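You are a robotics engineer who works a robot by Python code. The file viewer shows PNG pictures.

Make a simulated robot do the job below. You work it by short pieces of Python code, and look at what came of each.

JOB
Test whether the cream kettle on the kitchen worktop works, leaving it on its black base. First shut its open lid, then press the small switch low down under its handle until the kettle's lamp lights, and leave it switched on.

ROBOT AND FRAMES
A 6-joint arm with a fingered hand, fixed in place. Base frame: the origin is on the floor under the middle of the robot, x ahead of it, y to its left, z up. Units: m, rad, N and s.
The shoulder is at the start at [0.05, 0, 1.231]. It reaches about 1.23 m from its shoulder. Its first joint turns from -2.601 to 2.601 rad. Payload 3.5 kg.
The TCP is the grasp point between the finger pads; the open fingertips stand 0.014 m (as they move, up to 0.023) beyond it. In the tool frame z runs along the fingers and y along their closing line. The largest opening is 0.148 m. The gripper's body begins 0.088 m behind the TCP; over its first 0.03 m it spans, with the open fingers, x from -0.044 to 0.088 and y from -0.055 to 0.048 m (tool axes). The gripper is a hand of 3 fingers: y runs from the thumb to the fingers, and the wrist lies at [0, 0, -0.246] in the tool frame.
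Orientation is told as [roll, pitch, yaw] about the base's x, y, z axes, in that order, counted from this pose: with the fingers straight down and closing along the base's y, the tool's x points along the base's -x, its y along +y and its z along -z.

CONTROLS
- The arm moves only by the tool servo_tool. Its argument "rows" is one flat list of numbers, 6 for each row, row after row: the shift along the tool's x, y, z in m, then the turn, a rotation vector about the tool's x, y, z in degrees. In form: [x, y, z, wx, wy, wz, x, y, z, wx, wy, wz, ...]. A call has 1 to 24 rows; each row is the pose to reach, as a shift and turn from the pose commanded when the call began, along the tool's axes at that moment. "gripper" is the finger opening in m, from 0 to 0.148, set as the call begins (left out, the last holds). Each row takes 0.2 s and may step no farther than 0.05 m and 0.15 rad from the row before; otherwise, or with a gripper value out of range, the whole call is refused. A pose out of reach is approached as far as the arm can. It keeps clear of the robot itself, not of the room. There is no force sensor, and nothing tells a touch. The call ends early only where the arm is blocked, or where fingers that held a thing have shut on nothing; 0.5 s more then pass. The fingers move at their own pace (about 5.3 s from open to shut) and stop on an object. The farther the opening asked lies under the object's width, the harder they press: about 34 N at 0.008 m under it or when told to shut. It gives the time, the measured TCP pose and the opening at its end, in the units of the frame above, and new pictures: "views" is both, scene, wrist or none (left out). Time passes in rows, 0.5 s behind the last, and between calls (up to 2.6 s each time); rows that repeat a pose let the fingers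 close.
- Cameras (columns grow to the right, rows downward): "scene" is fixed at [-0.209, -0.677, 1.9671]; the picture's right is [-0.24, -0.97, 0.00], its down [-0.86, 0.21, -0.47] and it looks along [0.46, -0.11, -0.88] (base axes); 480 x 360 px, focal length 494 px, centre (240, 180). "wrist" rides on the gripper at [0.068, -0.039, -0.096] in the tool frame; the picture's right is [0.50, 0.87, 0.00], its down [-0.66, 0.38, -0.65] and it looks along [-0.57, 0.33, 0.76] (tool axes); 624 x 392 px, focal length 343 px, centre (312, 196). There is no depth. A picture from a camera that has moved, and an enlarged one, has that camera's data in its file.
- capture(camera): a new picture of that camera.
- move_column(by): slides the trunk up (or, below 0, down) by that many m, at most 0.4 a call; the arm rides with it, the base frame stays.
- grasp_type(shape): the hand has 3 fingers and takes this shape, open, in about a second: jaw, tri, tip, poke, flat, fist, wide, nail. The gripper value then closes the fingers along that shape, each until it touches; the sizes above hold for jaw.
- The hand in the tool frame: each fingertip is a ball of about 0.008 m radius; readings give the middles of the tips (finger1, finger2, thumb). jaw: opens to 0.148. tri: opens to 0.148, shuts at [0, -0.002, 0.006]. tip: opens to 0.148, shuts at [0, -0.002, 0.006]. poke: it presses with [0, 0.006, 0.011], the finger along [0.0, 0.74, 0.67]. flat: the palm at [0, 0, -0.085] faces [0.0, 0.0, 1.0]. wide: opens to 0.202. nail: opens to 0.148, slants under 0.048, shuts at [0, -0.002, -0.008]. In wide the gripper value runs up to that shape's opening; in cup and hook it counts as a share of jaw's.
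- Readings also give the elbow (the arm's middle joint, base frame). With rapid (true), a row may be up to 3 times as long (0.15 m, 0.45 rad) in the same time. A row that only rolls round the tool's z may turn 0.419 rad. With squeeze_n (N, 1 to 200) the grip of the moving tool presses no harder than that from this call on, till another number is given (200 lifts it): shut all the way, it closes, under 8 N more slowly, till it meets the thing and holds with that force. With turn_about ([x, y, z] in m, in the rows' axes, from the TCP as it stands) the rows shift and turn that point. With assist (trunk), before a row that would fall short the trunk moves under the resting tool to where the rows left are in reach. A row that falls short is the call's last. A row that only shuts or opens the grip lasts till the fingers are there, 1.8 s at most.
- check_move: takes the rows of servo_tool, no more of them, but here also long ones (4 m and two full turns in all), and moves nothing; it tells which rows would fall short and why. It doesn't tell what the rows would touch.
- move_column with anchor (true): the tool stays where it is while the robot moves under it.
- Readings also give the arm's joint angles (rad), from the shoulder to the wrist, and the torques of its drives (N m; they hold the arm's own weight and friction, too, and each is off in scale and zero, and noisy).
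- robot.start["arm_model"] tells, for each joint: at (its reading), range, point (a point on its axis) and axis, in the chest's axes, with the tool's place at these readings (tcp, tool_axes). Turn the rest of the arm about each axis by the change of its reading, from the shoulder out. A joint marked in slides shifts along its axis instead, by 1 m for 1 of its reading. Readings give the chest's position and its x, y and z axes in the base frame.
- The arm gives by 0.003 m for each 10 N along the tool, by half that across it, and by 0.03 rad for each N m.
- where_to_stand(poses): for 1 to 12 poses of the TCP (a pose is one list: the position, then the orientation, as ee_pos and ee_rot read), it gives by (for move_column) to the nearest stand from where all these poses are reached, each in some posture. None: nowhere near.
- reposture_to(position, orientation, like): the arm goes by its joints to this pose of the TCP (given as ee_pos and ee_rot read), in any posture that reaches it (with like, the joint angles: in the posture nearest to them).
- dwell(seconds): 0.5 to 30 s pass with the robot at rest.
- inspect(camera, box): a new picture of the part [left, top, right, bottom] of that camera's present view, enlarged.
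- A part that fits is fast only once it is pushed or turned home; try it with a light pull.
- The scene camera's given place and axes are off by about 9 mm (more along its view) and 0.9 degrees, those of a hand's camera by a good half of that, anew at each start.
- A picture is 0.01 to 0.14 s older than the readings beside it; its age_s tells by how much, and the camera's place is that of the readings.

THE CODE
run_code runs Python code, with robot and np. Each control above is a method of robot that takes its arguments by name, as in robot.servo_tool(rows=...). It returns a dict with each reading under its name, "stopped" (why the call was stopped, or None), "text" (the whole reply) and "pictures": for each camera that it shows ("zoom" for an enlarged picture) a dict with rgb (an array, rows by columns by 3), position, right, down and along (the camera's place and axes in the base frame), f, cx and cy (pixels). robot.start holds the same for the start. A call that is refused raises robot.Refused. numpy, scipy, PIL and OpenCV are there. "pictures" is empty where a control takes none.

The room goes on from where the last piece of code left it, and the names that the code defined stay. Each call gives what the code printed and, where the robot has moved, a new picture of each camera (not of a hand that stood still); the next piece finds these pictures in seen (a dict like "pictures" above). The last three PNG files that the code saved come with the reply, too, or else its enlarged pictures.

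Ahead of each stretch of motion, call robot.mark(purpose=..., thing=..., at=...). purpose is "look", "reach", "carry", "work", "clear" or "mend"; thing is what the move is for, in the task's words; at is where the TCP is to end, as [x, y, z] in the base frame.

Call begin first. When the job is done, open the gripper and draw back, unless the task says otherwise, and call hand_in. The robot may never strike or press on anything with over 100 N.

Request:
begin()

```text
The code runs in /workdir/runs/start0.
time: 0.0
ee_pos: [0.7616, -0.4325, 0.9847]
ee_rot: [-0.002, 0.0, 0.001]
finger_gap: 0.148
shape: jaw
fingertips: [[0.0706, 0.0405, 0.0066], [-0.0706, 0.0414, 0.0061], [0.0004, -0.0819, 0.0058]]
joint angles: [0.548, 0.0, 0.176, 0.218, 0.0, -1.571, -2.119]
joint torques: [-0.19, -0.06, 0.23, 0.19, -0.02, 0.01, 0.01]
elbow: [0.6767, -0.3832, 1.2329]
trunk travel left (down, up): [-0.746, 0.224]
chest position: [-0.0003, -0.0004, 1.2302]
chest axes: [[1.0, 0.0, 0.0], [0.0, 1.0, 0.0], [0.0, 0.0, 1.0]]
at 0 s; pictures: scene, wrist
```

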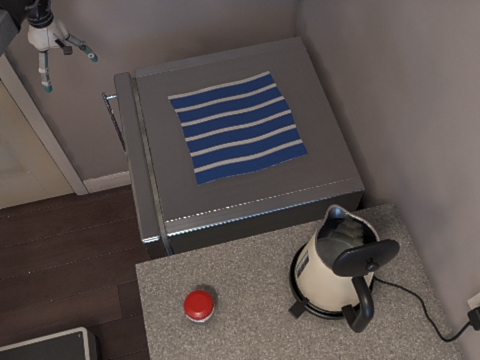

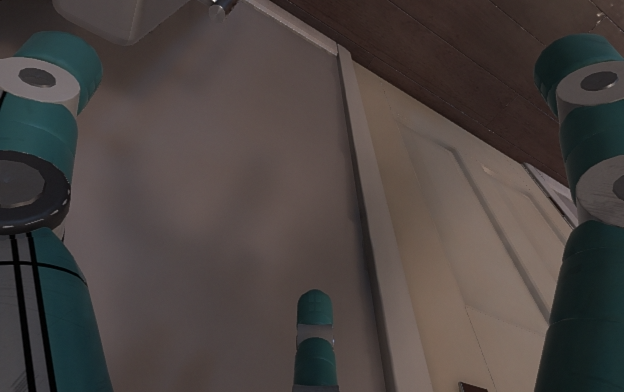

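```python
import numpy as np, json
from PIL import Image
s=robot.start
for k,v in s.items():
    if k not in('pictures',): print(k, v)
for k,p in s['pictures'].items():
    print(k,{a:b for a,b in p.items() if a!='rgb'})
r=robot.inspect(camera='scene',box=[270,190,430,350])
print(r['text'])
z=r['pictures']['zoom']; print(z['rgb'].shape,{a:b for a,b in z.items() if a!='rgb'})
```

```text
stopped None
text time: 0.0
ee_pos: [0.7616, -0.4325, 0.9847]
ee_rot: [-0.002, 0.0, 0.001]
finger_gap: 0.148
shape: jaw
fingertips: [[0.0706, 0.0405, 0.0066], [-0.0706, 0.0414, 0.0061], [0.0004, -0.0819, 0.0058]]
joint angles: [0.548, 0.0, 0.176, 0.218, 0.0, -1.571, -2.119]
joint torques: [-0.19, -0.06, 0.23, 0.19, -0.02, 0.01, 0.01]
elbow: [0.6767, -0.3832, 1.2329]
trunk travel left (down, up): [-0.746, 0.224]
chest position: [-0.0003, -0.0004, 1.2302]
chest axes: [[1.0, 0.0, 0.0], [0.0, 1.0, 0.0], [0.0, 0.0, 1.0]]
time 0.0
ee_pos [0.7616, -0.4325, 0.9847]
ee_rot [-0.002, 0.0, 0.001]
finger_gap 0.148
shape jaw
fingertips [[0.0706, 0.0405, 0.0066], [-0.0706, 0.0414, 0.0061], [0.0004, -0.0819, 0.0058]]
joint angles [0.548, 0.0, 0.176, 0.218, 0.0, -1.571, -2.119]
joint torques [-0.19, -0.06, 0.23, 0.19, -0.02, 0.01, 0.01]
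elbow [0.6767, -0.3832, 1.2329]
trunk travel left (down, up) [-0.746, 0.224]
chest position [-0.0003, -0.0004, 1.2302]
chest axes [[1.0, 0.0, 0.0], [0.0, 1.0, 0.0], [0.0, 0.0, 1.0]]
arm_model {'at': [0.54768, 0.0, 0.1761, 0.21764, 0.0, -1.5708, -2.11848], 'range': [[-2.56563, 2.56563], [0.0, 0.0], [0.0, 0.27925], [0.0, 0.27925], [-2.86234, 2.86234], [-2.00713, 2.00713], [-3.00197, 3.00197]], 'point': [[0.05, 0.0, -0.1099], [0.05, 0.0, 0.0001], [0.4735, -0.2582, 0.0001], [0.6764, -0.382, 0.0001], [0.6764, -0.382, 0.0001], [0.7617, -0.434, 0.0001], [0.7617, -0.434, -0.0649]], 'axis': [[0.0, 0.0, -1.0], [0.0, 0.0, 0.0], [0.8538, -0.5207, 0.0], [0.8538, -0.5207, 0.0], [0.8538, -0.5207, 0.0], [-0.5207, -0.8538, 0.0001], [0.0, -0.0001, -1.0]], 'slides': [False, False, True, True, False, False, False], 'tcp': [0.7617, -0.434, -0.2456], 'tool_axes': [[-1.0, 0.0, 0.0], [0.0, 1.0, -0.0001], [0.0, -0.0001, -1.0]]}
scene {'position': array([-0.209 , -0.677 ,  1.9671]), 'right': array([-0.2373, -0.9714,  0.    ]), 'down': array([-0.8557,  0.209 , -0.4734]), 'along': array([ 0.4599, -0.1123, -0.8809]), 'f': 494.5, 'cx': 240.0, 'cy': 180.0, 'age_s': 0.069}
wrist {'position': array([ 0.6924, -0.4728,  1.0817]), 'right': array([-4.982e-01,  8.670e-01, -3.000e-04]), 'down': array([0.6554, 0.3768, 0.6545]), 'along': array([ 0.5676,  0.3259, -0.7561]), 'f': 342.6, 'cx': 312.0, 'cy': 196.0, 'age_s': 0.053}
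2.25 times; it has an f, cx and cy of its own
(360, 480, 3) {'position': array([-0.209 , -0.677 ,  1.9671]), 'right': array([-0.2373, -0.9714,  0.    ]), 'down': array([-0.8557,  0.209 , -0.4734]), 'along': array([ 0.4599, -0.1123, -0.8809]), 'f': 1112.7, 'cx': -7.5, 'cy': -22.5, 'age_s': 0.069}
at 0 s; pictures: 002_zoom.png
```

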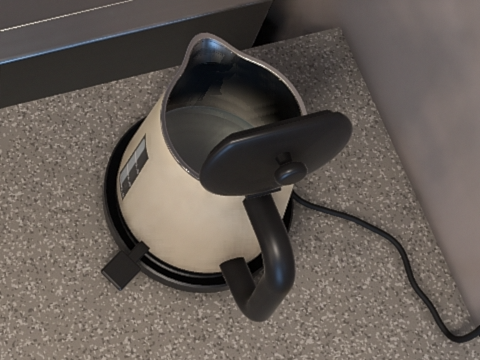

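```python
def zoom(cam,box,name,scale=2):
    r=robot.inspect(camera=cam,box=box)
    z=r['pictures']['zoom']
    im=Image.fromarray(z['rgb']); im=im.resize((im.width*scale,im.height*scale),Image.LANCZOS); im.save(name)
    print(name,z['rgb'].shape,z['f'],z['cx'],z['cy'])
    return z
z1=zoom('scene',[280,260,386,340],'a.png')
z2=zoom('scene',[304,200,410,280],'b.png')
z3=zoom('scene',[120,90,480,360],'c.png')
```

```text
a.png (360, 480, 3) 2225.5 -178.5 -360.0
b.png (360, 480, 3) 2225.5 -286.5 -90.0
c.png (360, 480, 3) 659.4 160.0 120.0
at 0 s; pictures: a.png, b.png, c.png
```

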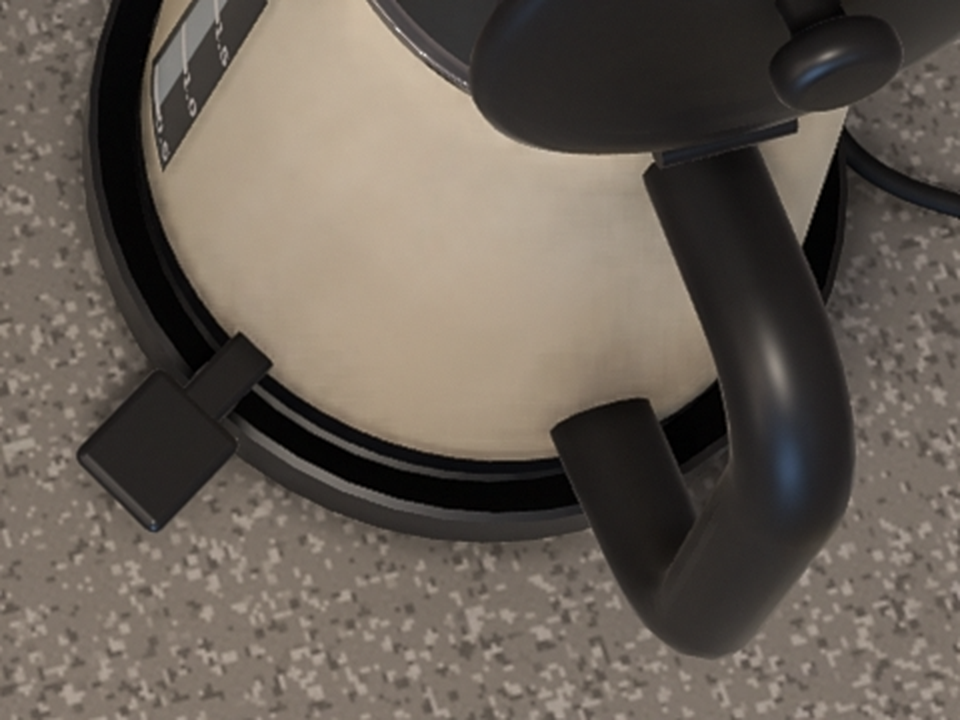

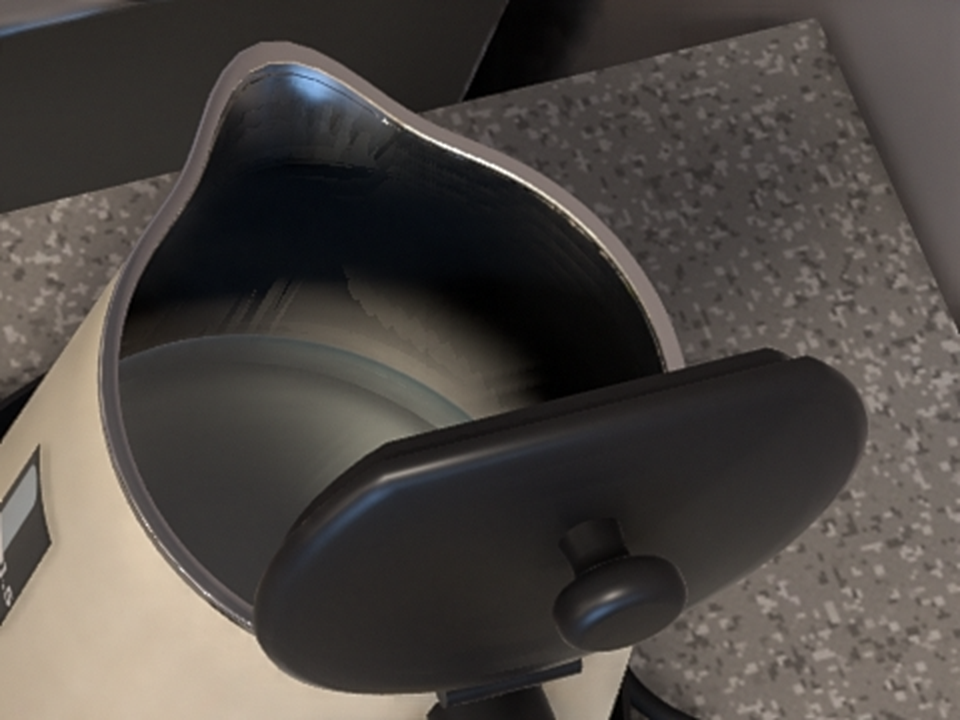

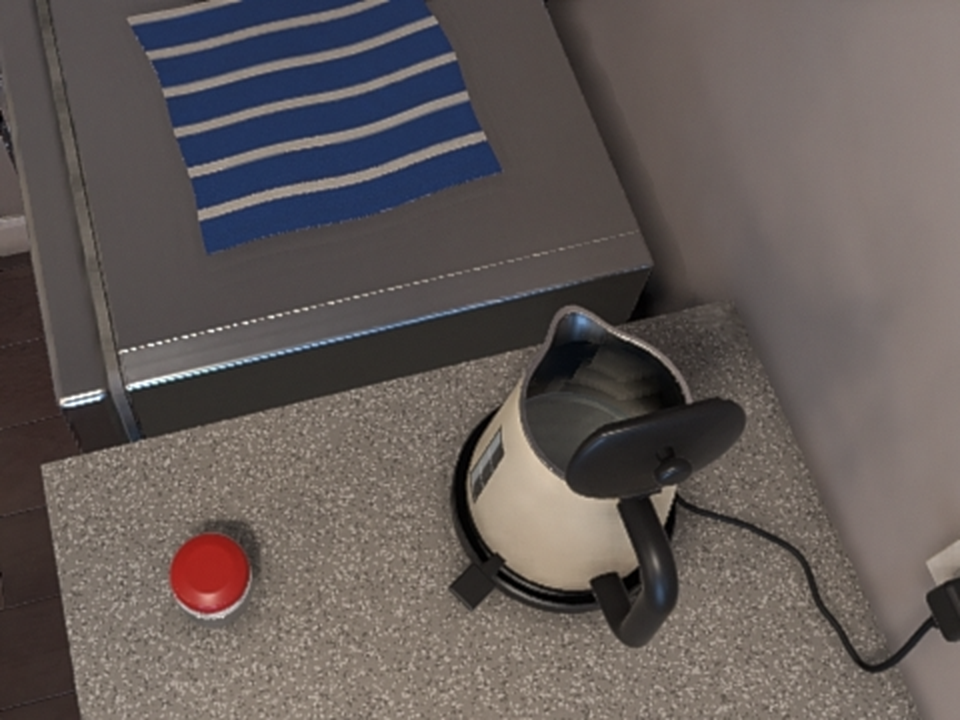

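```python
from scipy.spatial.transform import Rotation as Rot
S=s['pictures']['scene']
def ray(c,u,v):
    d=np.array(c['along'])+np.array(c['right'])*(u-c['cx'])/c['f']+np.array(c['down'])*(v-c['cy'])/c['f']
    return np.array(c['position']),d/np.linalg.norm(d)
def onz(c,u,v,z):
    o,d=ray(c,u,v); return o+d*(z-o[2])/d[2]
def proj(c,P):
    P=np.atleast_2d(P)-np.array(c['position'])
    w=P@np.array(c['along'])
    return np.stack([c['cx']+c['f']*(P@np.array(c['right']))/w,c['cy']+c['f']*(P@np.array(c['down']))/w],-1)
np.set_printoptions(precision=4,suppress=True)
for zz in (0.7,0.75,0.8,0.85,0.9):
    print(zz,'front',onz(z3,42/2,465/2,zz),'back',onz(z3,728/2,303/2,zz),'wallpt',onz(z3,915/2,715/2,zz),'front2',onz(z3,82/2,715/2,zz))
# floor / wall
print('far wall at floor',onz(S,88,193,0),onz(S,130,184,0))
for zz in (0.8,0.85,0.9,0.95,1.0):
    print('fridge',zz,[onz(S,*p,zz) for p in [(167,235),(364,190),(300,37),(134,70)]])
print(proj(S,s['ee_pos']))
for rows in ([0,0,-0.1,0,0,0],[0,0,-0.2,0,0,0],[0.7,-0.5,-0.2,0,0,0]):
    print(robot.check_move(rows=rows)['text'])
```

```text
0.7 front [ 0.2705 -0.5082  0.7   ] back [ 0.2757 -1.2419  0.7   ] wallpt [-0.1552 -1.2498  0.7   ] front2 [ 0.0254 -0.5103  0.7   ]
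0.75 front [ 0.2516 -0.5148  0.75  ] back [ 0.2566 -1.2197  0.75  ] wallpt [-0.1573 -1.2272  0.75  ] front2 [ 0.0162 -0.5169  0.75  ]
0.8 front [ 0.2327 -0.5215  0.8   ] back [ 0.2374 -1.1974  0.8   ] wallpt [-0.1595 -1.2046  0.8   ] front2 [ 0.0069 -0.5235  0.8   ]
0.85 front [ 0.2138 -0.5282  0.85  ] back [ 0.2183 -1.1751  0.85  ] wallpt [-0.1616 -1.182   0.85  ] front2 [-0.0023 -0.5301  0.85  ]
0.9 front [ 0.1948 -0.5348  0.9   ] back [ 0.1992 -1.1528  0.9   ] wallpt [-0.1637 -1.1594  0.9   ] front2 [-0.0116 -0.5367  0.9   ]
far wall at floor [ 0.9148 -0.2547  0.    ] [ 0.9155 -0.4425  0.    ]
fridge 0.8 [array([ 0.2908, -0.6091,  0.8   ]), array([ 0.2931, -1.1379,  0.8   ]), array([ 0.8554, -1.1329,  0.8   ]), array([ 0.846 , -0.6026,  0.8   ])]
fridge 0.85 [array([ 0.2694, -0.612 ,  0.85  ]), array([ 0.2716, -1.1182,  0.85  ]), array([ 0.8098, -1.1133,  0.85  ]), array([ 0.8008, -0.6058,  0.85  ])]
fridge 0.9 [array([ 0.2479, -0.6149,  0.9   ]), array([ 0.2501, -1.0984,  0.9   ]), array([ 0.7642, -1.0938,  0.9   ]), array([ 0.7556, -0.609 ,  0.9   ])]
fridge 0.95 [array([ 0.2265, -0.6178,  0.95  ]), array([ 0.2286, -1.0787,  0.95  ]), array([ 0.7186, -1.0743,  0.95  ]), array([ 0.7104, -0.6122,  0.95  ])]
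fridge 1.0 [array([ 0.2051, -0.6207,  1.    ]), array([ 0.2071, -1.0589,  1.    ]), array([ 0.673 , -1.0547,  1.    ]), array([ 0.6652, -0.6154,  1.    ])]
[[59.8715 58.9569]]
would fall short: row 1 (row 1: the arm can't take that pose from this posture; short by 0.101 m and 0.0 rad; the last pose is in reach with the trunk moved by 0.1 m; with assist the robot looks for a place from which the rows are in reach)
fingertips at the last pose, as now bent (base frame): [[0.691, -0.393, 1.079], [0.833, -0.393, 1.079], [0.762, -0.516, 1.079]]
would fall short: row 1 (row 1: the arm can't take that pose from this posture; short by 0.201 m and 0.0 rad; the last pose is in reach with the trunk moved by 0.2 m; with assist the robot looks for a place from which the rows are in reach)
fingertips at the last pose, as now bent (base frame): [[0.691, -0.393, 1.179], [0.833, -0.393, 1.179], [0.762, -0.516, 1.179]]
would fall short: row 1 (row 1: the arm can't take that pose from this posture; short by 0.879 m and 0.0 rad; no clear posture reaches the last pose from here; with assist the robot looks for a place from which the rows are in reach)
fingertips at the last pose, as now bent (base frame): [[-0.009, -0.893, 1.179], [0.133, -0.893, 1.179], [0.062, -1.016, 1.179]]
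at 0 s; pictures: scene, wrist
```

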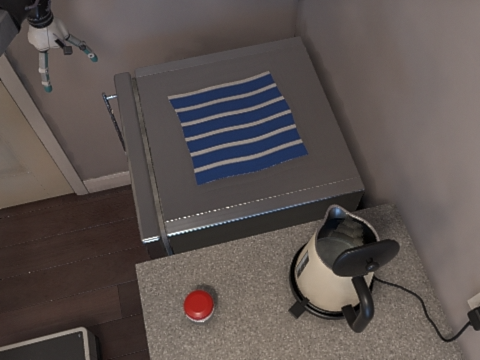

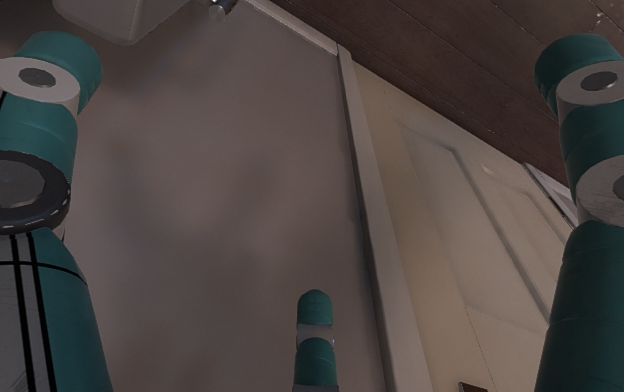

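```python
from scipy.optimize import least_squares
def circfit(P):
    A=np.c_[2*P[:,0],2*P[:,1],np.ones(len(P))]; b=(P[:,:2]**2).sum(1)
    x=np.linalg.lstsq(A,b,rcond=None)[0]; r=np.sqrt(x[2]+x[0]**2+x[1]**2)
    return x[:2],r,np.abs(np.linalg.norm(P[:,:2]-x[:2],axis=1)-r).max()
# cream body's lower edge (a.png)
cream=[(150,35),(141,110),(150,190),(180,268),(225,328),(300,397),(400,444),(500,460),(555,458),(680,415),(715,383)]
rim=[(103,330),(100,390),(115,470),(150,540),(200,595),(245,628),(683,365),(660,295),(610,225),(560,183)]
for zz in (0.92,0.935,0.95):
    print(zz,circfit(np.array([onz(z1,u/2,v/2,zz) for u,v in cream])))
for zz in (1.08,1.1,1.12,1.14,1.16):
    print(zz,circfit(np.array([onz(z2,u/2,v/2,zz) for u,v in rim])),'spout',onz(z2,272/2,42/2,zz),'hinge',onz(z1,660/2,160/2,zz),onz(z1,797/2,125/2,zz))
for zz in (0.935,0.95):
    print('paddle',[onz(z1,u/2,v/2,zz) for u,v in [(78,455),(160,368),(238,442),(155,531),(255,350)]])
for zz in (1.2,1.22,1.24,1.26):
    print('lid top',[onz(z2,u/2,v/2,zz) for u,v in [(385,475),(810,360),(620,602)]])
for dz in (-0.01,-0.02,-0.03,-0.05,0.01,0.02,0.03,0.05):
    print(dz,robot.check_move(rows=[0,0,dz,0,0,0])['text'].split('\n')[0])
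```

```text
0.92 (array([ 0.0641, -0.9513]), np.float64(0.0811067285662496), np.float64(0.0006580313938489152))
0.935 (array([ 0.0601, -0.9474]), np.float64(0.07994485202295058), np.float64(0.0006486049103115316))
0.95 (array([ 0.0562, -0.9435]), np.float64(0.07878297547964962), np.float64(0.000639178426775952))
1.08 (array([ 0.0717, -0.9565]), np.float64(0.06289038072995498), np.float64(0.000866563837389922)) spout [ 0.156  -0.9578  1.08  ] hinge [ 0.0063 -0.9437  1.08  ] [ 0.0066 -0.9735  1.08  ]
1.1 (array([ 0.0654, -0.9502]), np.float64(0.06147249366581598), np.float64(0.0008470268328287164)) spout [ 0.1478 -0.9514  1.1   ] hinge [ 0.0014 -0.9376  1.1   ] [ 0.0017 -0.9668  1.1   ]
1.12 (array([ 0.059 , -0.9439]), np.float64(0.060054606601674325), np.float64(0.0008274898282653806)) spout [ 0.1395 -0.9451  1.12  ] hinge [-0.0034 -0.9316  1.12  ] [-0.0031 -0.9601  1.12  ]
1.14 (array([ 0.0527, -0.9376]), np.float64(0.0586367195375374), np.float64(0.0008079528237049313)) spout [ 0.1313 -0.9388  1.14  ] hinge [-0.0083 -0.9256  1.14  ] [-0.008  -0.9535  1.14  ]
1.16 (array([ 0.0464, -0.9313]), np.float64(0.05721883247338906), np.float64(0.0007884158191351215)) spout [ 0.1231 -0.9325  1.16  ] hinge [-0.0131 -0.9196  1.16  ] [-0.0129 -0.9468  1.16  ]
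paddle [array([ 0.0073, -0.833 ,  0.935 ]), array([ 0.0221, -0.8572,  0.935 ]), array([ 0.0014, -0.8697,  0.935 ]), array([-0.0135, -0.8453,  0.935 ]), array([ 0.0209, -0.88  ,  0.935 ])]
paddle [array([ 0.0042, -0.8308,  0.95  ]), array([ 0.0188, -0.8546,  0.95  ]), array([-0.0016, -0.8669,  0.95  ]), array([-0.0163, -0.8428,  0.95  ]), array([ 0.0176, -0.877 ,  0.95  ])]
lid top [array([ 0.0193, -0.9115,  1.2   ]), array([ 0.0218, -0.9948,  1.2   ]), array([-0.0133, -0.9443,  1.2   ])]
lid top [array([ 0.0133, -0.9054,  1.22  ]), array([ 0.0158, -0.9865,  1.22  ]), array([-0.0184, -0.9373,  1.22  ])]
lid top [array([ 0.0074, -0.8993,  1.24  ]), array([ 0.0098, -0.9783,  1.24  ]), array([-0.0235, -0.9304,  1.24  ])]
lid top [array([ 0.0014, -0.8932,  1.26  ]), array([ 0.0038, -0.97  ,  1.26  ]), array([-0.0286, -0.9234,  1.26  ])]
-0.01 would fall short: row 1 (row 1: the arm can't take that pose from this posture; short by 0.01 m and 0.0 rad; no clear posture reaches the last pose from here; with assist the robot looks for a place from which the rows are in reach)
-0.02 would fall short: row 1 (row 1: the arm can't take that pose from this posture; short by 0.02 m and 0.0 rad; no clear posture reaches the last pose from here; with assist the robot looks for a place from which the rows are in reach)
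-0.03 would fall short: row 1 (row 1: the arm can't take that pose from this posture; short by 0.031 m and 0.0 rad; no clear posture reaches the last pose from here; with assist the robot looks for a place from which the rows are in reach)
-0.05 would fall short: row 1 (row 1: the arm can't take that pose from this posture; short by 0.051 m and 0.0 rad; the last pose is in reach with the trunk moved by 0.05 m; with assist the robot looks for a place from which the rows are in reach)
0.01 would fall short: row 1 (row 1: the arm can't take that pose from this posture; short by 0.01 m and 0.0 rad; no clear posture reaches the last pose from here; with assist the robot looks for a place from which the rows are in reach)
0.02 would fall short: row 1 (row 1: the arm can't take that pose from this posture; short by 0.02 m and 0.0 rad; no clear posture reaches the last pose from here; with assist the robot looks for a place from which the rows are in reach)
0.03 would fall short: row 1 (row 1: the arm can't take that pose from this posture; short by 0.029 m and 0.0 rad; no clear posture reaches the last pose from here; with assist the robot looks for a place from which the rows are in reach)
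0.05 would fall short: row 1 (row 1: the arm can't take that pose from this posture; short by 0.049 m and 0.0 rad; the last pose is in reach with the trunk moved by -0.05 m; with assist the robot looks for a place from which the rows are in reach)
at 0 s; pictures: scene, wrist
```

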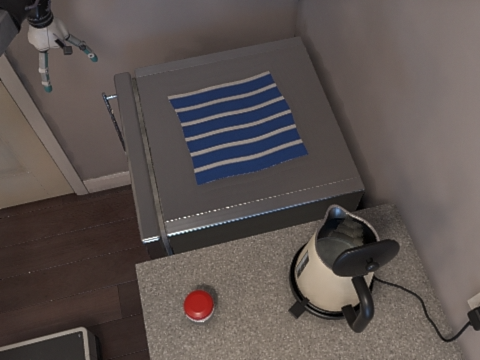

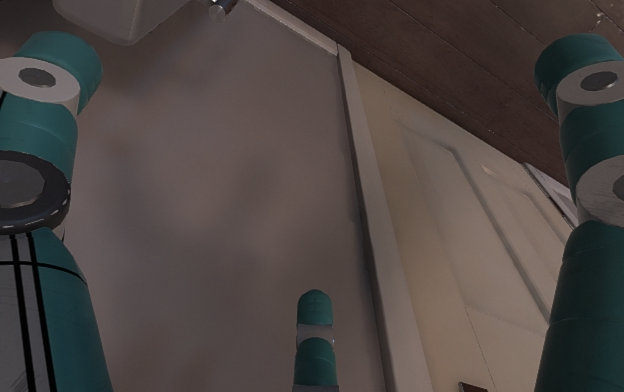

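```python
robot.mark(purpose='reach',thing="kettle's open lid",at=[-0.03,-0.94,1.22])
r=robot.grasp_type(shape='poke'); print(r['text'])
zh=zoom('scene',[0,0,133,100],'a.png')
r=robot.move_column(by=0.11); print(r['text'])
last=r
```

```text
time: 1.6
ee_pos: [0.7615, -0.4325, 0.9847]
ee_rot: [-0.002, 0.0, 0.001]
finger_gap: 0.0002
shape: poke
fingertips: [[0.0163, 0.0083, -0.0294], [-0.0145, 0.0085, -0.0295], [0.0002, 0.0034, 0.0049]]
joint angles: [0.548, 0.0, 0.176, 0.218, 0.0, -1.571, -2.119]
joint torques: [-0.16, -0.04, -0.24, 0.08, -0.01, 0.01, 0.01]
elbow: [0.6767, -0.3832, 1.2329]
trunk travel left (down, up): [-0.746, 0.224]
chest position: [-0.0003, -0.0004, 1.2302]
chest axes: [[1.0, 0.0, 0.0], [0.0, 1.0, 0.0], [0.0, 0.0, 1.0]]
a.png (360, 480, 3) 1780.4 864.0 648.0
time: 3.4
ee_pos: [0.7611, -0.4344, 1.0938]
ee_rot: [-0.002, 0.0, 0.001]
finger_gap: 0.0002
shape: poke
fingertips: [[0.0153, 0.0089, -0.0319], [-0.0161, 0.0089, -0.0327], [-0.0009, 0.0003, 0.0067]]
joint angles: [0.548, 0.0, 0.176, 0.218, 0.0, -1.571, -2.119]
joint torques: [-0.11, -0.06, -0.12, 0.07, -0.01, -0.01, 0.03]
elbow: [0.676, -0.3809, 1.3433]
trunk travel left (down, up): [-0.856, 0.114]
chest position: [-0.0004, 0.0006, 1.3413]
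chest axes: [[1.0, 0.0, -0.0001], [0.0, 1.0, 0.0001], [0.0001, -0.0001, 1.0]]
at 3 s; pictures: scene, wrist, a.png
```

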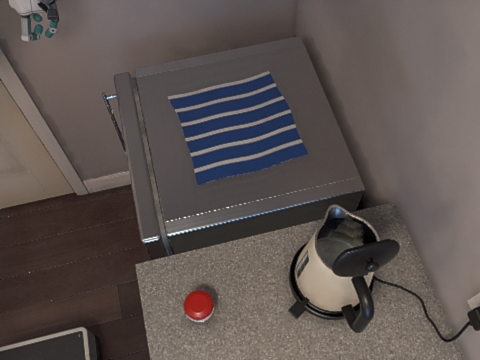

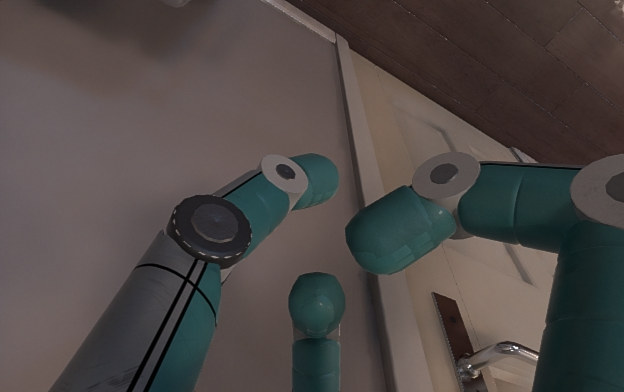

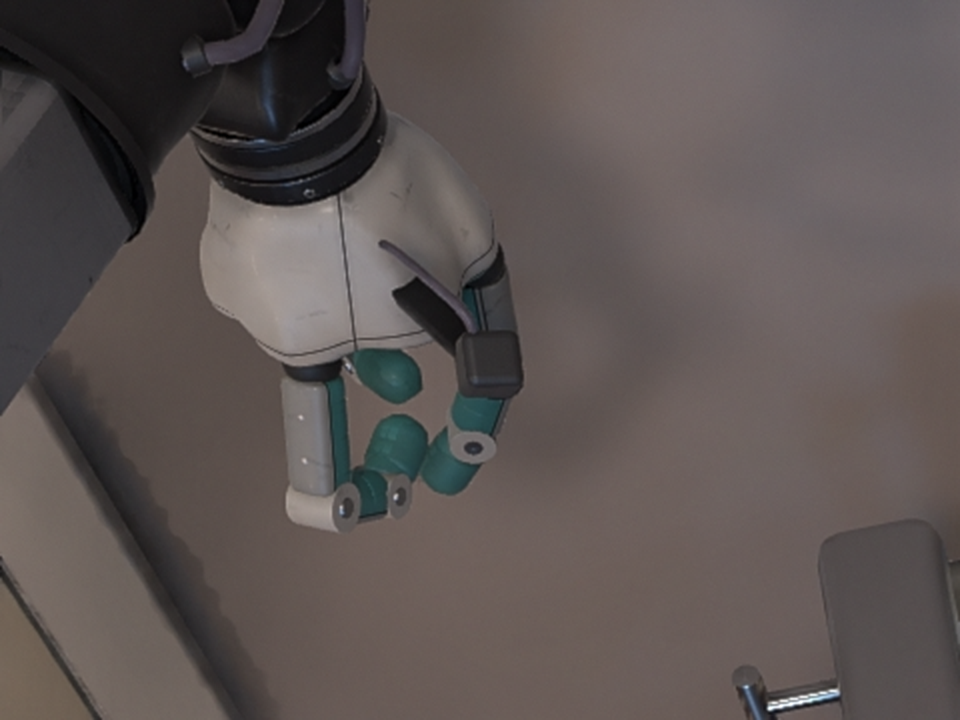

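```python
R0=np.diag([-1.,1,-1])
def Rof(e): return Rot.from_euler('xyz',e).as_matrix()@R0
def eof(R): return Rot.from_matrix(R@R0.T).as_euler('xyz')
def tri(obs):
    A=np.zeros((3,3));b=np.zeros(3)
    for c,u,v in obs:
        o,d=ray(c,u,v);M=np.eye(3)-np.outer(d,d);A+=M;b+=M@o
    P=np.linalg.solve(A,b)
    return P,[float(np.linalg.norm(np.cross(P-ray(c,u,v)[0],ray(c,u,v)[1]))) for c,u,v in obs]
WC=dict(position=np.array([0.068,-0.039,-0.096]),right=np.array([.5,.866,0]),down=np.array([-.655,.377,-.654]),along=np.array([-.567,.327,.756]),f=342.6,cx=312,cy=196)
print(proj(WC,last['fingertips']))
def onplane(c,u,v,n,d0):
    o,d=ray(c,u,v); n=np.array(n,float); return o+d*(d0-n@o)/(n@d)
print('thumb',[onplane(WC,u,v,[1,0,0],off) for u,v,off in [(214,222,.009),(285,171,.008),(316,180,0)]])
n1=[0.5,-0.866,0]
print('f1',[onplane(WC,u,v,n1,off)-np.array(n1)*off for u,v,off in [(624,188,.009),(443,173,.008),(380,238,0),(620,380,0)]])
Rt=Rof([-0.002,0,0.001]);pt=np.array([0.7615,-0.4325,0.9847])
print(2*proj(zh,pt+np.array([[0.0163, 0.0083, -0.0294], [-0.0145, 0.0085, -0.0295], [0.0002, 0.0034, 0.0049],[0.068,-0.039,-0.096]])@Rt.T))
_=zoom('scene',[0,0,80,60],'a.png')
```

```text
[[367.1469 234.834 ]
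 [310.2482 293.8037]
 [310.8994 176.9072]]
thumb [array([ 0.009 , -0.0306, -0.0411]), array([ 0.008 , -0.0142, -0.0097]), array([0.    , 0.0019, 0.0048])]
f1 [array([ 0.0579,  0.0334, -0.051 ]), array([ 0.0362,  0.0209, -0.029 ]), array([ 0.0182,  0.0105, -0.0346]), array([ 0.0447,  0.0258, -0.0759])]
[[383.2727 405.7661]
 [376.9996 341.4201]
 [425.8534 436.0618]
 [471.2321 355.5333]]
a.png (360, 480, 3) 2967.3 1440.0 1080.0
at 3 s; pictures: a.png
```

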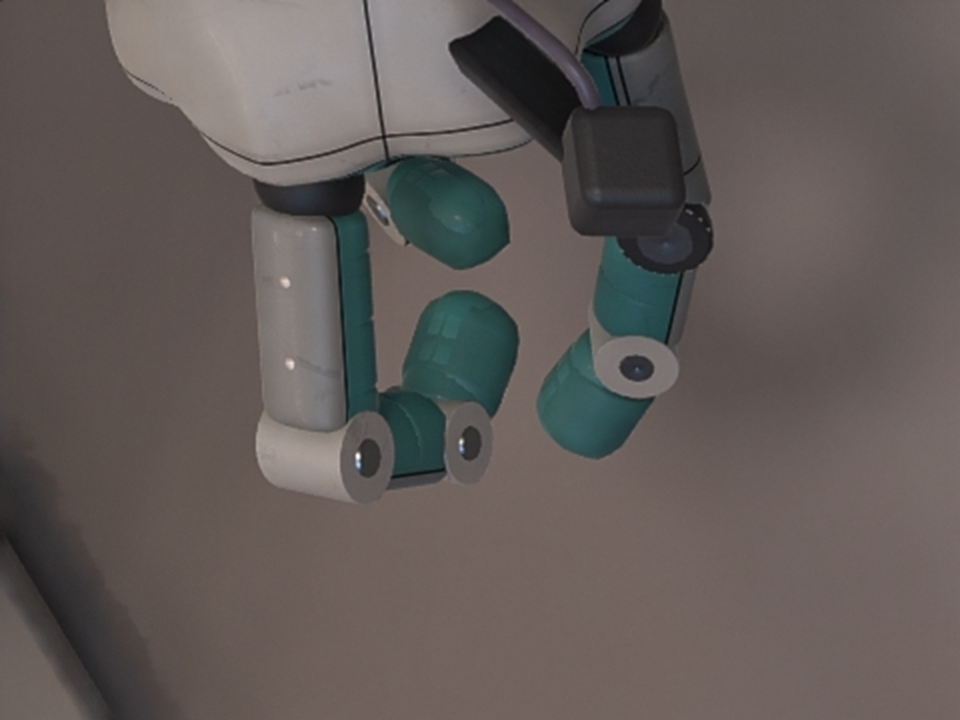

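```python
import cv2
AM=s['arm_model']; qa=np.array(AM['at']); PT=np.array(AM['point']); AX=np.array(AM['axis'])
def fk(q,H):
    p=np.array(AM['tcp']);R=np.array(AM['tool_axes']).T
    for i in range(6,-1,-1):
        d=q[i]-qa[i]
        if i==1: continue
        a=AX[i]/np.linalg.norm(AX[i])
        if AM['slides'][i]: p=p+a*d
        else:
            M=Rot.from_rotvec(a*d).as_matrix(); p=PT[i]+M@(p-PT[i]); R=M@R
    return p+np.array([0,0,H]),R
L=0.2457
def ik(p,R):
    W=p-L*R[:,2]; dx,dy=W[0]-0.05,W[1]; q0=-np.arctan2(dy,dx); rr=np.hypot(dx,dy)
    ext=rr-0.8336+qa[2]+qa[3]
    a=np.array([np.cos(q0),-np.sin(q0),0]); dn=np.array([0,0,-1.]); sd=np.cross(a,dn)
    z=R[:,2]; q5=-np.arccos(np.clip(z@a,-1,1)); q4=np.arctan2(z@sd,z@dn)
    q=np.array([q0,0,ext/2,ext/2,q4,q5,0]); _,Rr=fk(q,W[2])
    M=Rr.T@R; q[6]=np.arctan2(M[1,0],M[0,0])
    return q,W[2]
print(ik(np.array(last['ee_pos']),Rof(last['ee_rot'])))
def pose_from(p,H,phi,q6):
    c=(H-p[2])/L; sn=np.sqrt(1-c*c); z=np.array([sn*np.cos(phi),-sn*np.sin(phi),-c])
    x=np.array([-np.sin(phi),-np.cos(phi),0]); R=np.c_[x,np.cross(z,x),z]
    q,_=ik(p,R); R=R@Rot.from_rotvec([0,0,q6-q[6]]).as_matrix(); q[6]=q6
    return R,q
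def chain(pts,rs,n=4):
    o=[]
    for i in range(len(pts)-1):
        for t in np.linspace(0,1,n+1)[(1 if i else 0):]:
            o.append(list(np.array(pts[i])*(1-t)+np.array(pts[i+1])*t)+[rs[i]*(1-t)+rs[i+1]*t])
    return o
TIP=np.array([0,0.001,0.006])
HS=chain([TIP,(0,-.014,-.010),(0,-.031,-.041),(0,-.035,-.09)],[.008,.0095,.012,.012])
for sg in(1,-1): HS+=chain([(sg*.016,.009,-.032),(sg*.036,.021,-.029),(sg*.058,.033,-.051),(sg*.033,.019,-.095)],[.009,.011,.012,.012])
HS+=[[0,0,-.125,.052],[0,0,-.15,.05],[0,0,-.2,.045],[0,0,-L,.06],[.072,-.042,-.104,.022]]
HS=np.array(HS)
def wcam(p,R):
    return dict(position=p+R@WC['position'],right=R@WC['right'],down=R@WC['down'],along=R@WC['along'],f=342.6,cx=312,cy=196)
KP={'pad':[0.002,-0.85,0.942],'hinge':[-0.002,-0.933,1.117],'spout':[0.142,-0.947,1.115],'knob':[-0.01,-0.947,1.185],'t1':[0.013,-0.905,1.22],'t2':[0.016,-0.986,1.22]}
base=seen['wrist']['rgb']; tiles=[]
H=1.340
for p,phi,q6 in [((-0.05,-0.79,1.21),75,-2.85),((-0.03,-0.77,1.21),85,-2.85),((-0.06,-0.82,1.21),65,-2.85),((0.02,-0.77,1.21),85,-2.85)]:
    p=np.array(p);R,q=pose_from(p,H,np.radians(phi),q6);c=wcam(p,R);im=base.copy()
    for k,P in KP.items():
        u,v=proj(c,P)[0]; cv2.circle(im,(int(u),int(v)),4,(255,255,0),-1); cv2.putText(im,k,(int(u)+5,int(v)),0,0.5,(255,255,255))
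    for zc,rc in((0.935,.08),(1.115,.06)):
        t=np.linspace(0,6.283,40); uv=proj(c,np.c_[.06+rc*np.cos(t),-.947+rc*np.sin(t),zc+0*t]); cv2.polylines(im,[uv.astype(np.int32)],0,(255,0,0))
    tiles.append(im);print(q)
Image.fromarray(np.vstack([np.hstack(tiles[:2]),np.hstack(tiles[2:])])).save('a.png')
```

```text
(array([ 0.5479,  0.    ,  0.1966,  0.1966, -0.0017, -1.5698, -2.1197]), np.float64(1.339499508600164))
[ 1.8266  0.      0.0843  0.0843  0.6708 -0.7416 -2.85  ]
[ 1.7436  0.      0.0655  0.0655  0.3912 -0.6094 -2.85  ]
[ 1.875   0.      0.1108  0.1108  0.8248 -0.894  -2.85  ]
[ 1.6563  0.      0.0623  0.0623  0.269  -0.581  -2.85  ]
at 3 s; pictures: a.png
```

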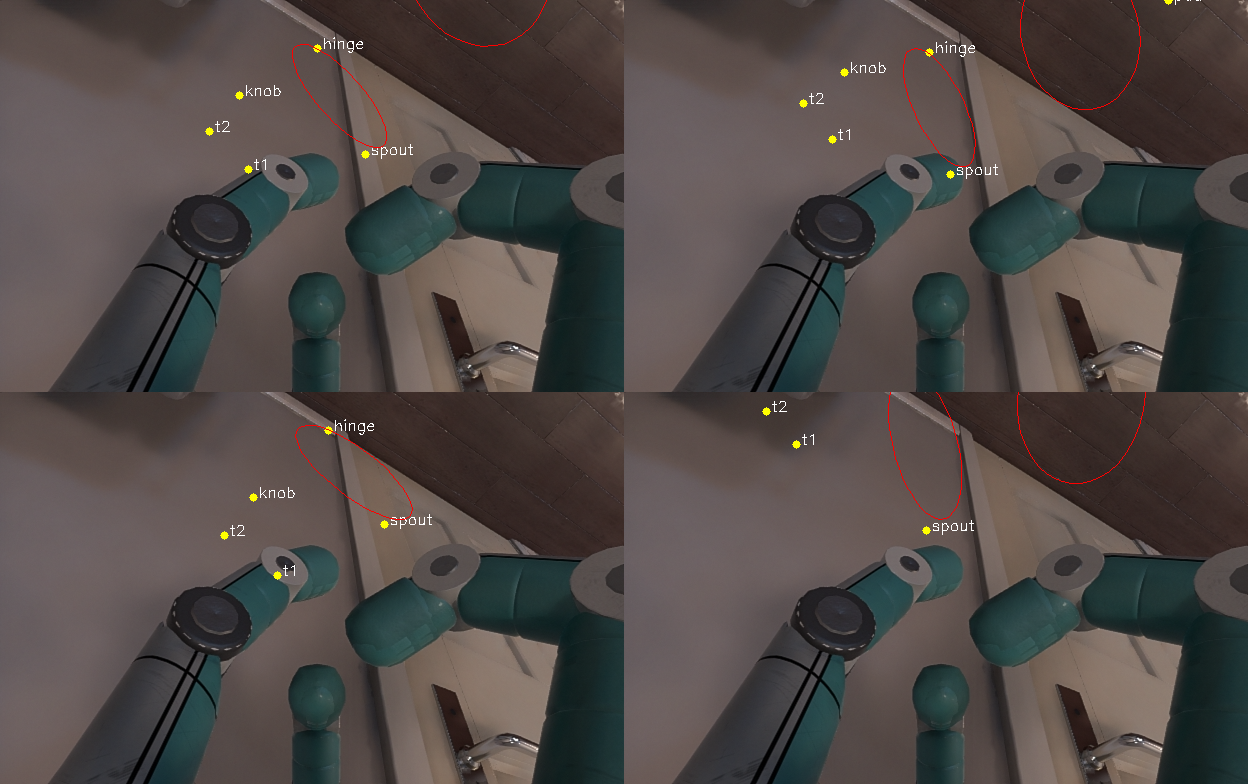

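```python
H=1.341
cmd=[np.array([0.7617,-0.434,H-L]),R0.copy()]
def torows(poses):
    p0,Rc=cmd; rows=[];pp,Rp=p0,Rc;mx=[0,0]
    for p,R in poses:
        rows+=list(Rc.T@(p-p0))+list(np.degrees(Rot.from_matrix(Rc.T@R).as_rotvec()))
        mx=[max(mx[0],np.linalg.norm(p-pp)),max(mx[1],Rot.from_matrix(Rp.T@R).magnitude())];pp,Rp=p,R
    return [float(x) for x in rows],mx
def go(poses,**k):
    global last
    rows,mx=torows(poses)
    last=robot.servo_tool(rows=rows,**k)
    if last['stopped'] is None: cmd[0],cmd[1]=poses[-1][0].copy(),poses[-1][1].copy()
    else: cmd[0],cmd[1]=np.array(last['ee_pos']),Rof(last['ee_rot'])
    print(last['text']);print('aim',poses[-1][0],eof(poses[-1][1]),'stopped',last['stopped'])
    return last
def ease(n,a=3):
    v=np.minimum(1,np.minimum(np.arange(1,n+1),np.arange(n,0,-1))/(a+1)); return np.cumsum(v)/v.sum()
def line(A,B,n,H,a=3):
    rv=Rot.from_matrix(A[1].T@B[1]).as_rotvec(); o=[]
    for t in ease(n,a):
        R=A[1]@Rot.from_rotvec(rv*t).as_matrix(); p=A[0]+(B[0]-A[0])*t; p[2]=H+L*R[2,2]; o.append((p,R))
    return o
pA=np.array([-0.04,-0.78,1.195]);RA,qA=pose_from(pA,H,np.radians(80),-2.8)
path=line(cmd,(pA,RA),23,H)
rows,mx=torows(path);print(mx)
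Q=np.array([ik(*x)[0] for x in path]);print(Q.min(0),Q.max(0))
ck=robot.check_move(rows=rows);print(ck['text'])
if 'would fall short' not in ck['text'] and mx[0]<0.05:
    robot.mark(purpose='reach',thing="kettle's open lid",at=[float(x) for x in pA])
    go(path)
```

```text
[np.float64(0.04443828240420202), 0.05944151861177198]
[ 0.5568  0.      0.0514  0.0514 -0.0879 -1.5601 -2.8   ] [ 1.7801  0.      0.1924  0.1924  0.4691 -0.7291 -2.1187]
would fall short: row 16, 17, 18 (row 16: the arm can't take that pose from this posture; short by 0.036 m and 0.035 rad; another posture of the arm reaches the last pose; with assist the robot looks for a place from which the rows are in reach)
fingertips at the last pose, as now bent (base frame): [[-0.048, -0.744, 1.199], [-0.027, -0.756, 1.22], [-0.039, -0.785, 1.191]]
at 3 s; pictures: scene, wrist
```

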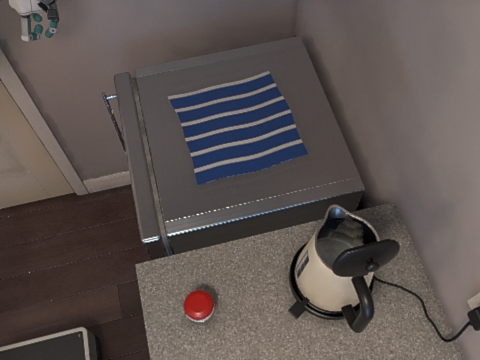

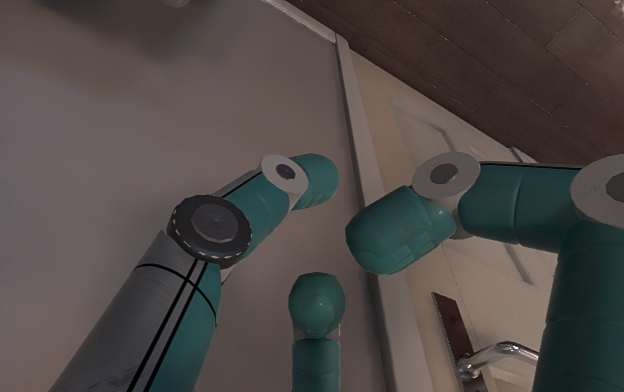

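```python
print(Q[13:20])
def jline(A,B,n,H,a=3):
    qs,qe=ik(*A)[0],ik(*B)[0]
    return [fk(qs+(qe-qs)*t,H) for t in ease(n,a)]
path=jline(cmd,(pA,RA),24,H)
rows,mx=torows(path);print(mx,path[-1][0])
ck=robot.check_move(rows=rows);print(ck['text'])
if 'would fall short' not in ck['text'] and mx[0]<0.05:
    robot.mark(purpose='reach',thing="kettle's open lid",at=[float(x) for x in pA])
    go(path)
```

```text
[[ 1.2615  0.      0.0532  0.0532  0.0132 -0.9783 -2.3813]
 [ 1.3367  0.      0.0515  0.0515  0.0559 -0.9338 -2.432 ]
 [ 1.4116  0.      0.0514  0.0514  0.106  -0.8924 -2.4864]
 [ 1.4852  0.      0.0531  0.0531  0.1628 -0.8546 -2.5435]
 [ 1.5567  0.      0.0563  0.0563  0.2252 -0.8205 -2.602 ]
 [ 1.6252  0.      0.0612  0.0612  0.292  -0.7902 -2.6607]
 [ 1.6901  0.      0.0674  0.0674  0.3617 -0.7635 -2.7183]]
[np.float64(0.04622382932382421), 0.07089212561234721] [-0.0399 -0.78    1.1951]
would fall short: row 16, 17, 18 (row 16: the arm can't take that pose from this posture; short by 0.036 m and 0.052 rad; another posture of the arm reaches the last pose; with assist the robot looks for a place from which the rows are in reach)
fingertips at the last pose, as now bent (base frame): [[-0.048, -0.744, 1.2], [-0.027, -0.756, 1.22], [-0.039, -0.785, 1.192]]
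at 3 s; pictures: scene, wrist
```

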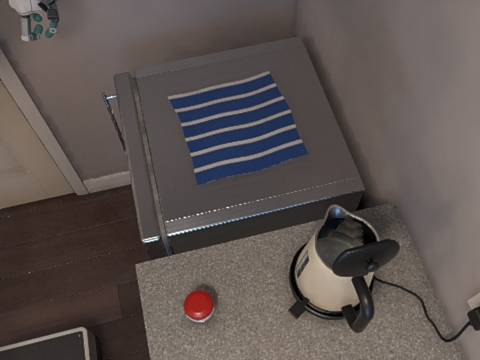

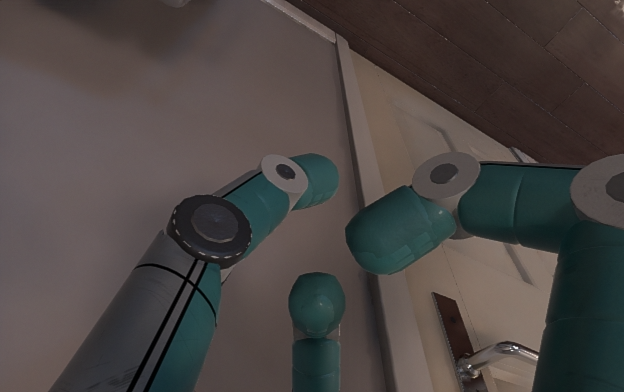

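```python
qs=ik(*cmd)[0]
def chk(path,label=''):
    t=robot.check_move(rows=torows(path)[0])['text'].split('\n')[0]; print(label,t); return 'would fall short' not in t
print(np.array([ik(*x)[0] for x in path])[13:20])
for name,idx in [('q0',[0]),('ext',[2,3]),('q5',[5]),('q6',[6]),('q4',[4]),('q0+ext',[0,2,3]),('wrist',[4,5,6]),('q0+wrist',[0,4,5,6]),('ext+wrist',[2,3,4,5,6])]:
    qe=qs.copy();qe[idx]=qA[idx]
    chk([fk(qs+(qe-qs)*t,H) for t in ease(24)],name)
```

```text
[[ 1.2811  0.      0.1269  0.1269  0.2791 -1.0697 -2.524 ]
 [ 1.3398  0.      0.1213  0.1213  0.3014 -1.0296 -2.5564]
 [ 1.3985  0.      0.1157  0.1157  0.3238 -0.9895 -2.5889]
 [ 1.4572  0.      0.1101  0.1101  0.3461 -0.9494 -2.6213]
 [ 1.5158  0.      0.1045  0.1045  0.3684 -0.9094 -2.6538]
 [ 1.5745  0.      0.0989  0.0989  0.3908 -0.8693 -2.6862]
 [ 1.6332  0.      0.0933  0.0933  0.4131 -0.8292 -2.7187]]
q0 would fall short: row 14, 15, 16, 17, 18, 19, 21 (row 14: the arm can't take that pose from this posture; short by 0.024 m and 0.035 rad; another posture of the arm reaches the last pose; with assist the robot looks for a place from which the rows are in reach)
ext every row is in reach
q5 every row is in reach
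q6 every row is in reach
q4 every row is in reach
q0+ext would fall short: row 14, 16, 17, 18, 19, 21 (row 14: the arm can't take that pose from this posture; short by 0.011 m and 0.017 rad; another posture of the arm reaches the last pose; with assist the robot looks for a place from which the rows are in reach)
wrist every row is in reach
q0+wrist would fall short: row 13 (row 13: the arm can't take that pose from this posture; short by 0.036 m and 0.035 rad; another posture of the arm reaches the last pose; with assist the robot looks for a place from which the rows are in reach)
ext+wrist every row is in reach
at 3 s; pictures: scene, wrist
```

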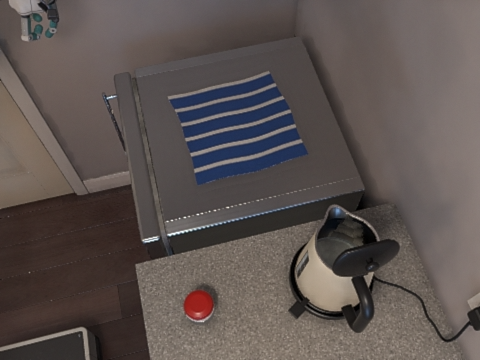

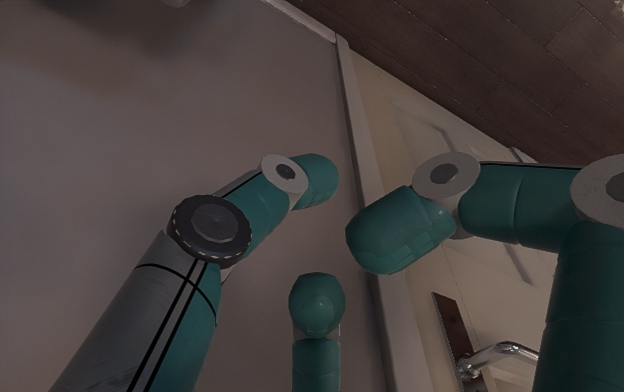

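```python
for q0e in (1.0,1.2,1.3,1.4,1.6,1.78):
    for n in (1,12,24):
        qe=qs.copy();qe[0]=q0e
        chk([fk(qs+(qe-qs)*t,H) for t in np.arange(1,n+1)/n],f'{q0e} {n}')
for dh in (-0.002,-0.001,-0.0005,0.0005,0.001,0.002):
    chk(jline(cmd,(pA,RA),24,H+dh),dh)
print(robot.where_to_stand(poses=[[float(x) for x in list(pA)+list(eof(RA))]])['text'])
```

```text
1.0 1 every row is in reach
1.0 12 every row is in reach
1.0 24 every row is in reach
1.2 1 every row is in reach
1.2 12 every row is in reach
1.2 24 would fall short: row 16 (row 16: the arm can't take that pose from this posture; short by 0.012 m and 0.017 rad; another posture of the arm reaches the last pose; with assist the robot looks for a place from which the rows are in reach)
1.3 1 every row is in reach
1.3 12 would fall short: row 8 (row 8: the arm can't take that pose from this posture; short by 0.01 m and 0.017 rad; another posture of the arm reaches the last pose; with assist the robot looks for a place from which the rows are in reach)
1.3 24 would fall short: row 16 (row 16: the arm can't take that pose from this posture; short by 0.01 m and 0.017 rad; another posture of the arm reaches the last pose; with assist the robot looks for a place from which the rows are in reach)
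1.4 1 would fall short: row 1 (row 1: the arm can't take that pose from this posture; short by 0.023 m and 0.035 rad; another posture of the arm reaches the last pose; with assist the robot looks for a place from which the rows are in reach)
1.4 12 would fall short: row 8, 9, 11 (row 8: the arm can't take that pose from this posture; short by 0.021 m and 0.017 rad; another posture of the arm reaches the last pose; with assist the robot looks for a place from which the rows are in reach)
1.4 24 would fall short: row 16, 17, 18, 21 (row 16: the arm can't take that pose from this posture; short by 0.021 m and 0.017 rad; another posture of the arm reaches the last pose; with assist the robot looks for a place from which the rows are in reach)
1.6 1 would fall short: row 1 (row 1: the arm can't take that pose from this posture; short by 0.171 m and 0.227 rad; another posture of the arm reaches the last pose; with assist the robot looks for a place from which the rows are in reach)
1.6 12 would fall short: row 8, 9, 10, 11 (row 8: the arm can't take that pose from this posture; short by 0.039 m and 0.052 rad; another posture of the arm reaches the last pose; with assist the robot looks for a place from which the rows are in reach)
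1.6 24 would fall short: row 16, 17, 18, 19, 21 (row 16: the arm can't take that pose from this posture; short by 0.039 m and 0.052 rad; another posture of the arm reaches the last pose; with assist the robot looks for a place from which the rows are in reach)
1.78 1 would fall short: row 1 (row 1: the arm can't take that pose from this posture; short by 0.312 m and 0.401 rad; another posture of the arm reaches the last pose; with assist the robot looks for a place from which the rows are in reach)
1.78 12 would fall short: row 7, 8, 9, 10, 11 (row 7: the arm can't take that pose from this posture; short by 0.011 m and 0.017 rad; another posture of the arm reaches the last pose; with assist the robot looks for a place from which the rows are in reach)
1.78 24 would fall short: row 14, 16, 17, 18, 19, 21 (row 14: the arm can't take that pose from this posture; short by 0.011 m and 0.017 rad; another posture of the arm reaches the last pose; with assist the robot looks for a place from which the rows are in reach)
-0.002 would fall short: row 5, 6, 7, 9 (row 5: the arm can't take that pose from this posture; short by 0.034 m and 0.035 rad; another posture of the arm reaches the last pose; with assist the robot looks for a place from which the rows are in reach)
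-0.001 would fall short: row 5, 16 (row 5: the arm can't take that pose from this posture; short by 0.012 m and 0.017 rad; another posture of the arm reaches the last pose; with assist the robot looks for a place from which the rows are in reach)
-0.0005 would fall short: row 16 (row 16: the arm can't take that pose from this posture; short by 0.024 m and 0.035 rad; another posture of the arm reaches the last pose; with assist the robot looks for a place from which the rows are in reach)
0.0005 would fall short: row 14, 16, 17, 18, 19, 21 (row 14: the arm can't take that pose from this posture; short by 0.011 m and 0.017 rad; another posture of the arm reaches the last pose; with assist the robot looks for a place from which the rows are in reach)
0.001 would fall short: row 14, 15, 16, 17, 18, 19, 21 (row 14: the arm can't take that pose from this posture; short by 0.032 m and 0.052 rad; another posture of the arm reaches the last pose; with assist the robot looks for a place from which the rows are in reach)
0.002 would fall short: row 2, 13, 14, 15, 16, 17, 18, 19, 21, 22, 23, 24 (row 2: the arm can't take that pose from this posture; short by 0.022 m and 0.035 rad; no clear posture reaches the last pose from here; with assist the robot looks for a place from which the rows are in reach)
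by: 0.0
at 3 s; pictures: scene, wrist
```

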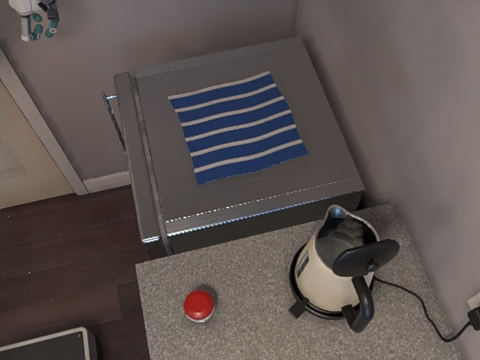

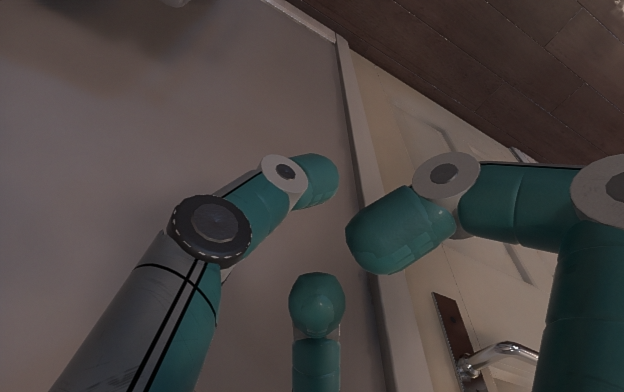

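```python
def ok(path): return 'would fall short' not in robot.check_move(rows=torows(path)[0])['text']
def window(qe,n=6):
    good=[]
    for dh in np.arange(-0.005,0.0051,0.0005):
        if ok([fk(qs+(qe-qs)*t,H+dh*t) for t in np.arange(1,n+1)/n]): good.append(round(dh,4))
    return good
for q0e,ex in [(1.2,None),(1.78,None),(-0.3,None)]:
    qe=qs.copy();qe[0]=q0e
    print(q0e,fk(qe,H)[0]-cmd[0],window(qe))
```

```text
1.2 [-0.4096 -0.3429  0.0001] [np.float64(-0.0015), np.float64(-0.001), np.float64(-0.0005), np.float64(-0.0), np.float64(0.0005), np.float64(0.001), np.float64(0.0015), np.float64(0.002)]
1.78 [-0.8848 -0.3814  0.0001] [np.float64(-0.0035), np.float64(-0.003), np.float64(-0.0025)]
-0.3 [0.0846 0.6804 0.0001] [np.float64(-0.0025), np.float64(-0.002)]
at 3 s; pictures: scene, wrist
```

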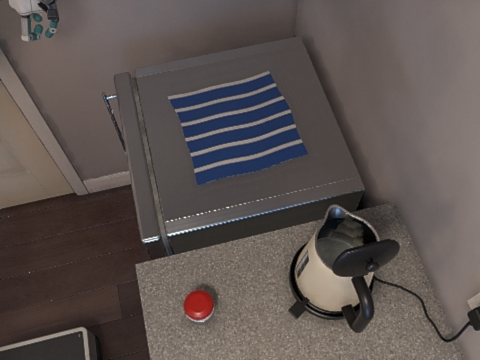

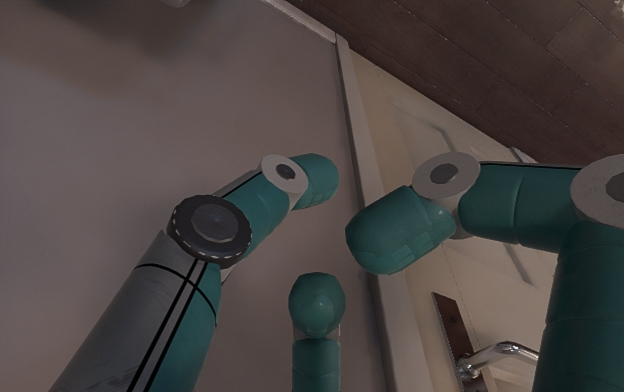

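```python
import time
t0=time.time()
P1=jline(cmd,(pA,RA),24,H)
qe=qs.copy();qe[0]=1.78
P2=[fk(qs+(qe-qs)*t,H) for t in np.arange(1,9)/8]
qe=qs.copy();qe[0]=-0.5
P3=[fk(qs+(qe-qs)*t,H) for t in np.arange(1,9)/8]
def tilt(P,a,b,c): return [(p+np.array([0,0,a*(p[0]-cmd[0][0])+b*(p[1]-cmd[0][1])+c]),R) for p,R in P]
qe=qs.copy();qe[0]+=0.1
print('const',[round(float(c),4) for c in np.arange(-0.003,0.0031,0.0005) if ok(tilt([fk(qe,H)],0,0,c))])
for a in (0,0.002,0.004,0.006):
    print(a,[(b,''.join('X' if ok(tilt(P,a,b,0)) else '.' for P in (P1,P2,P3))) for b in (-0.006,-0.004,-0.002,0,0.002)],time.time()-t0)
```

```text
const [-0.003, -0.0025, -0.002, -0.0015, -0.001, -0.0005, 0.0, 0.0005, 0.001]
0 [(-0.006, '...'), (-0.004, '..X'), (-0.002, '...'), (0, '...'), (0.002, '...')] 9.70789885520935
0.002 [(-0.006, '...'), (-0.004, '..X'), (-0.002, '...'), (0, '...'), (0.002, 'XX.')] 14.951840877532959
0.004 [(-0.006, '...'), (-0.004, '..X'), (-0.002, 'X..'), (0, 'XX.'), (0.002, 'X..')] 20.38245415687561
0.006 [(-0.006, '...'), (-0.004, 'XXX'), (-0.002, 'XX.'), (0, 'X..'), (0.002, '...')] 26.1912944316864
at 3 s; pictures: scene, wrist
```

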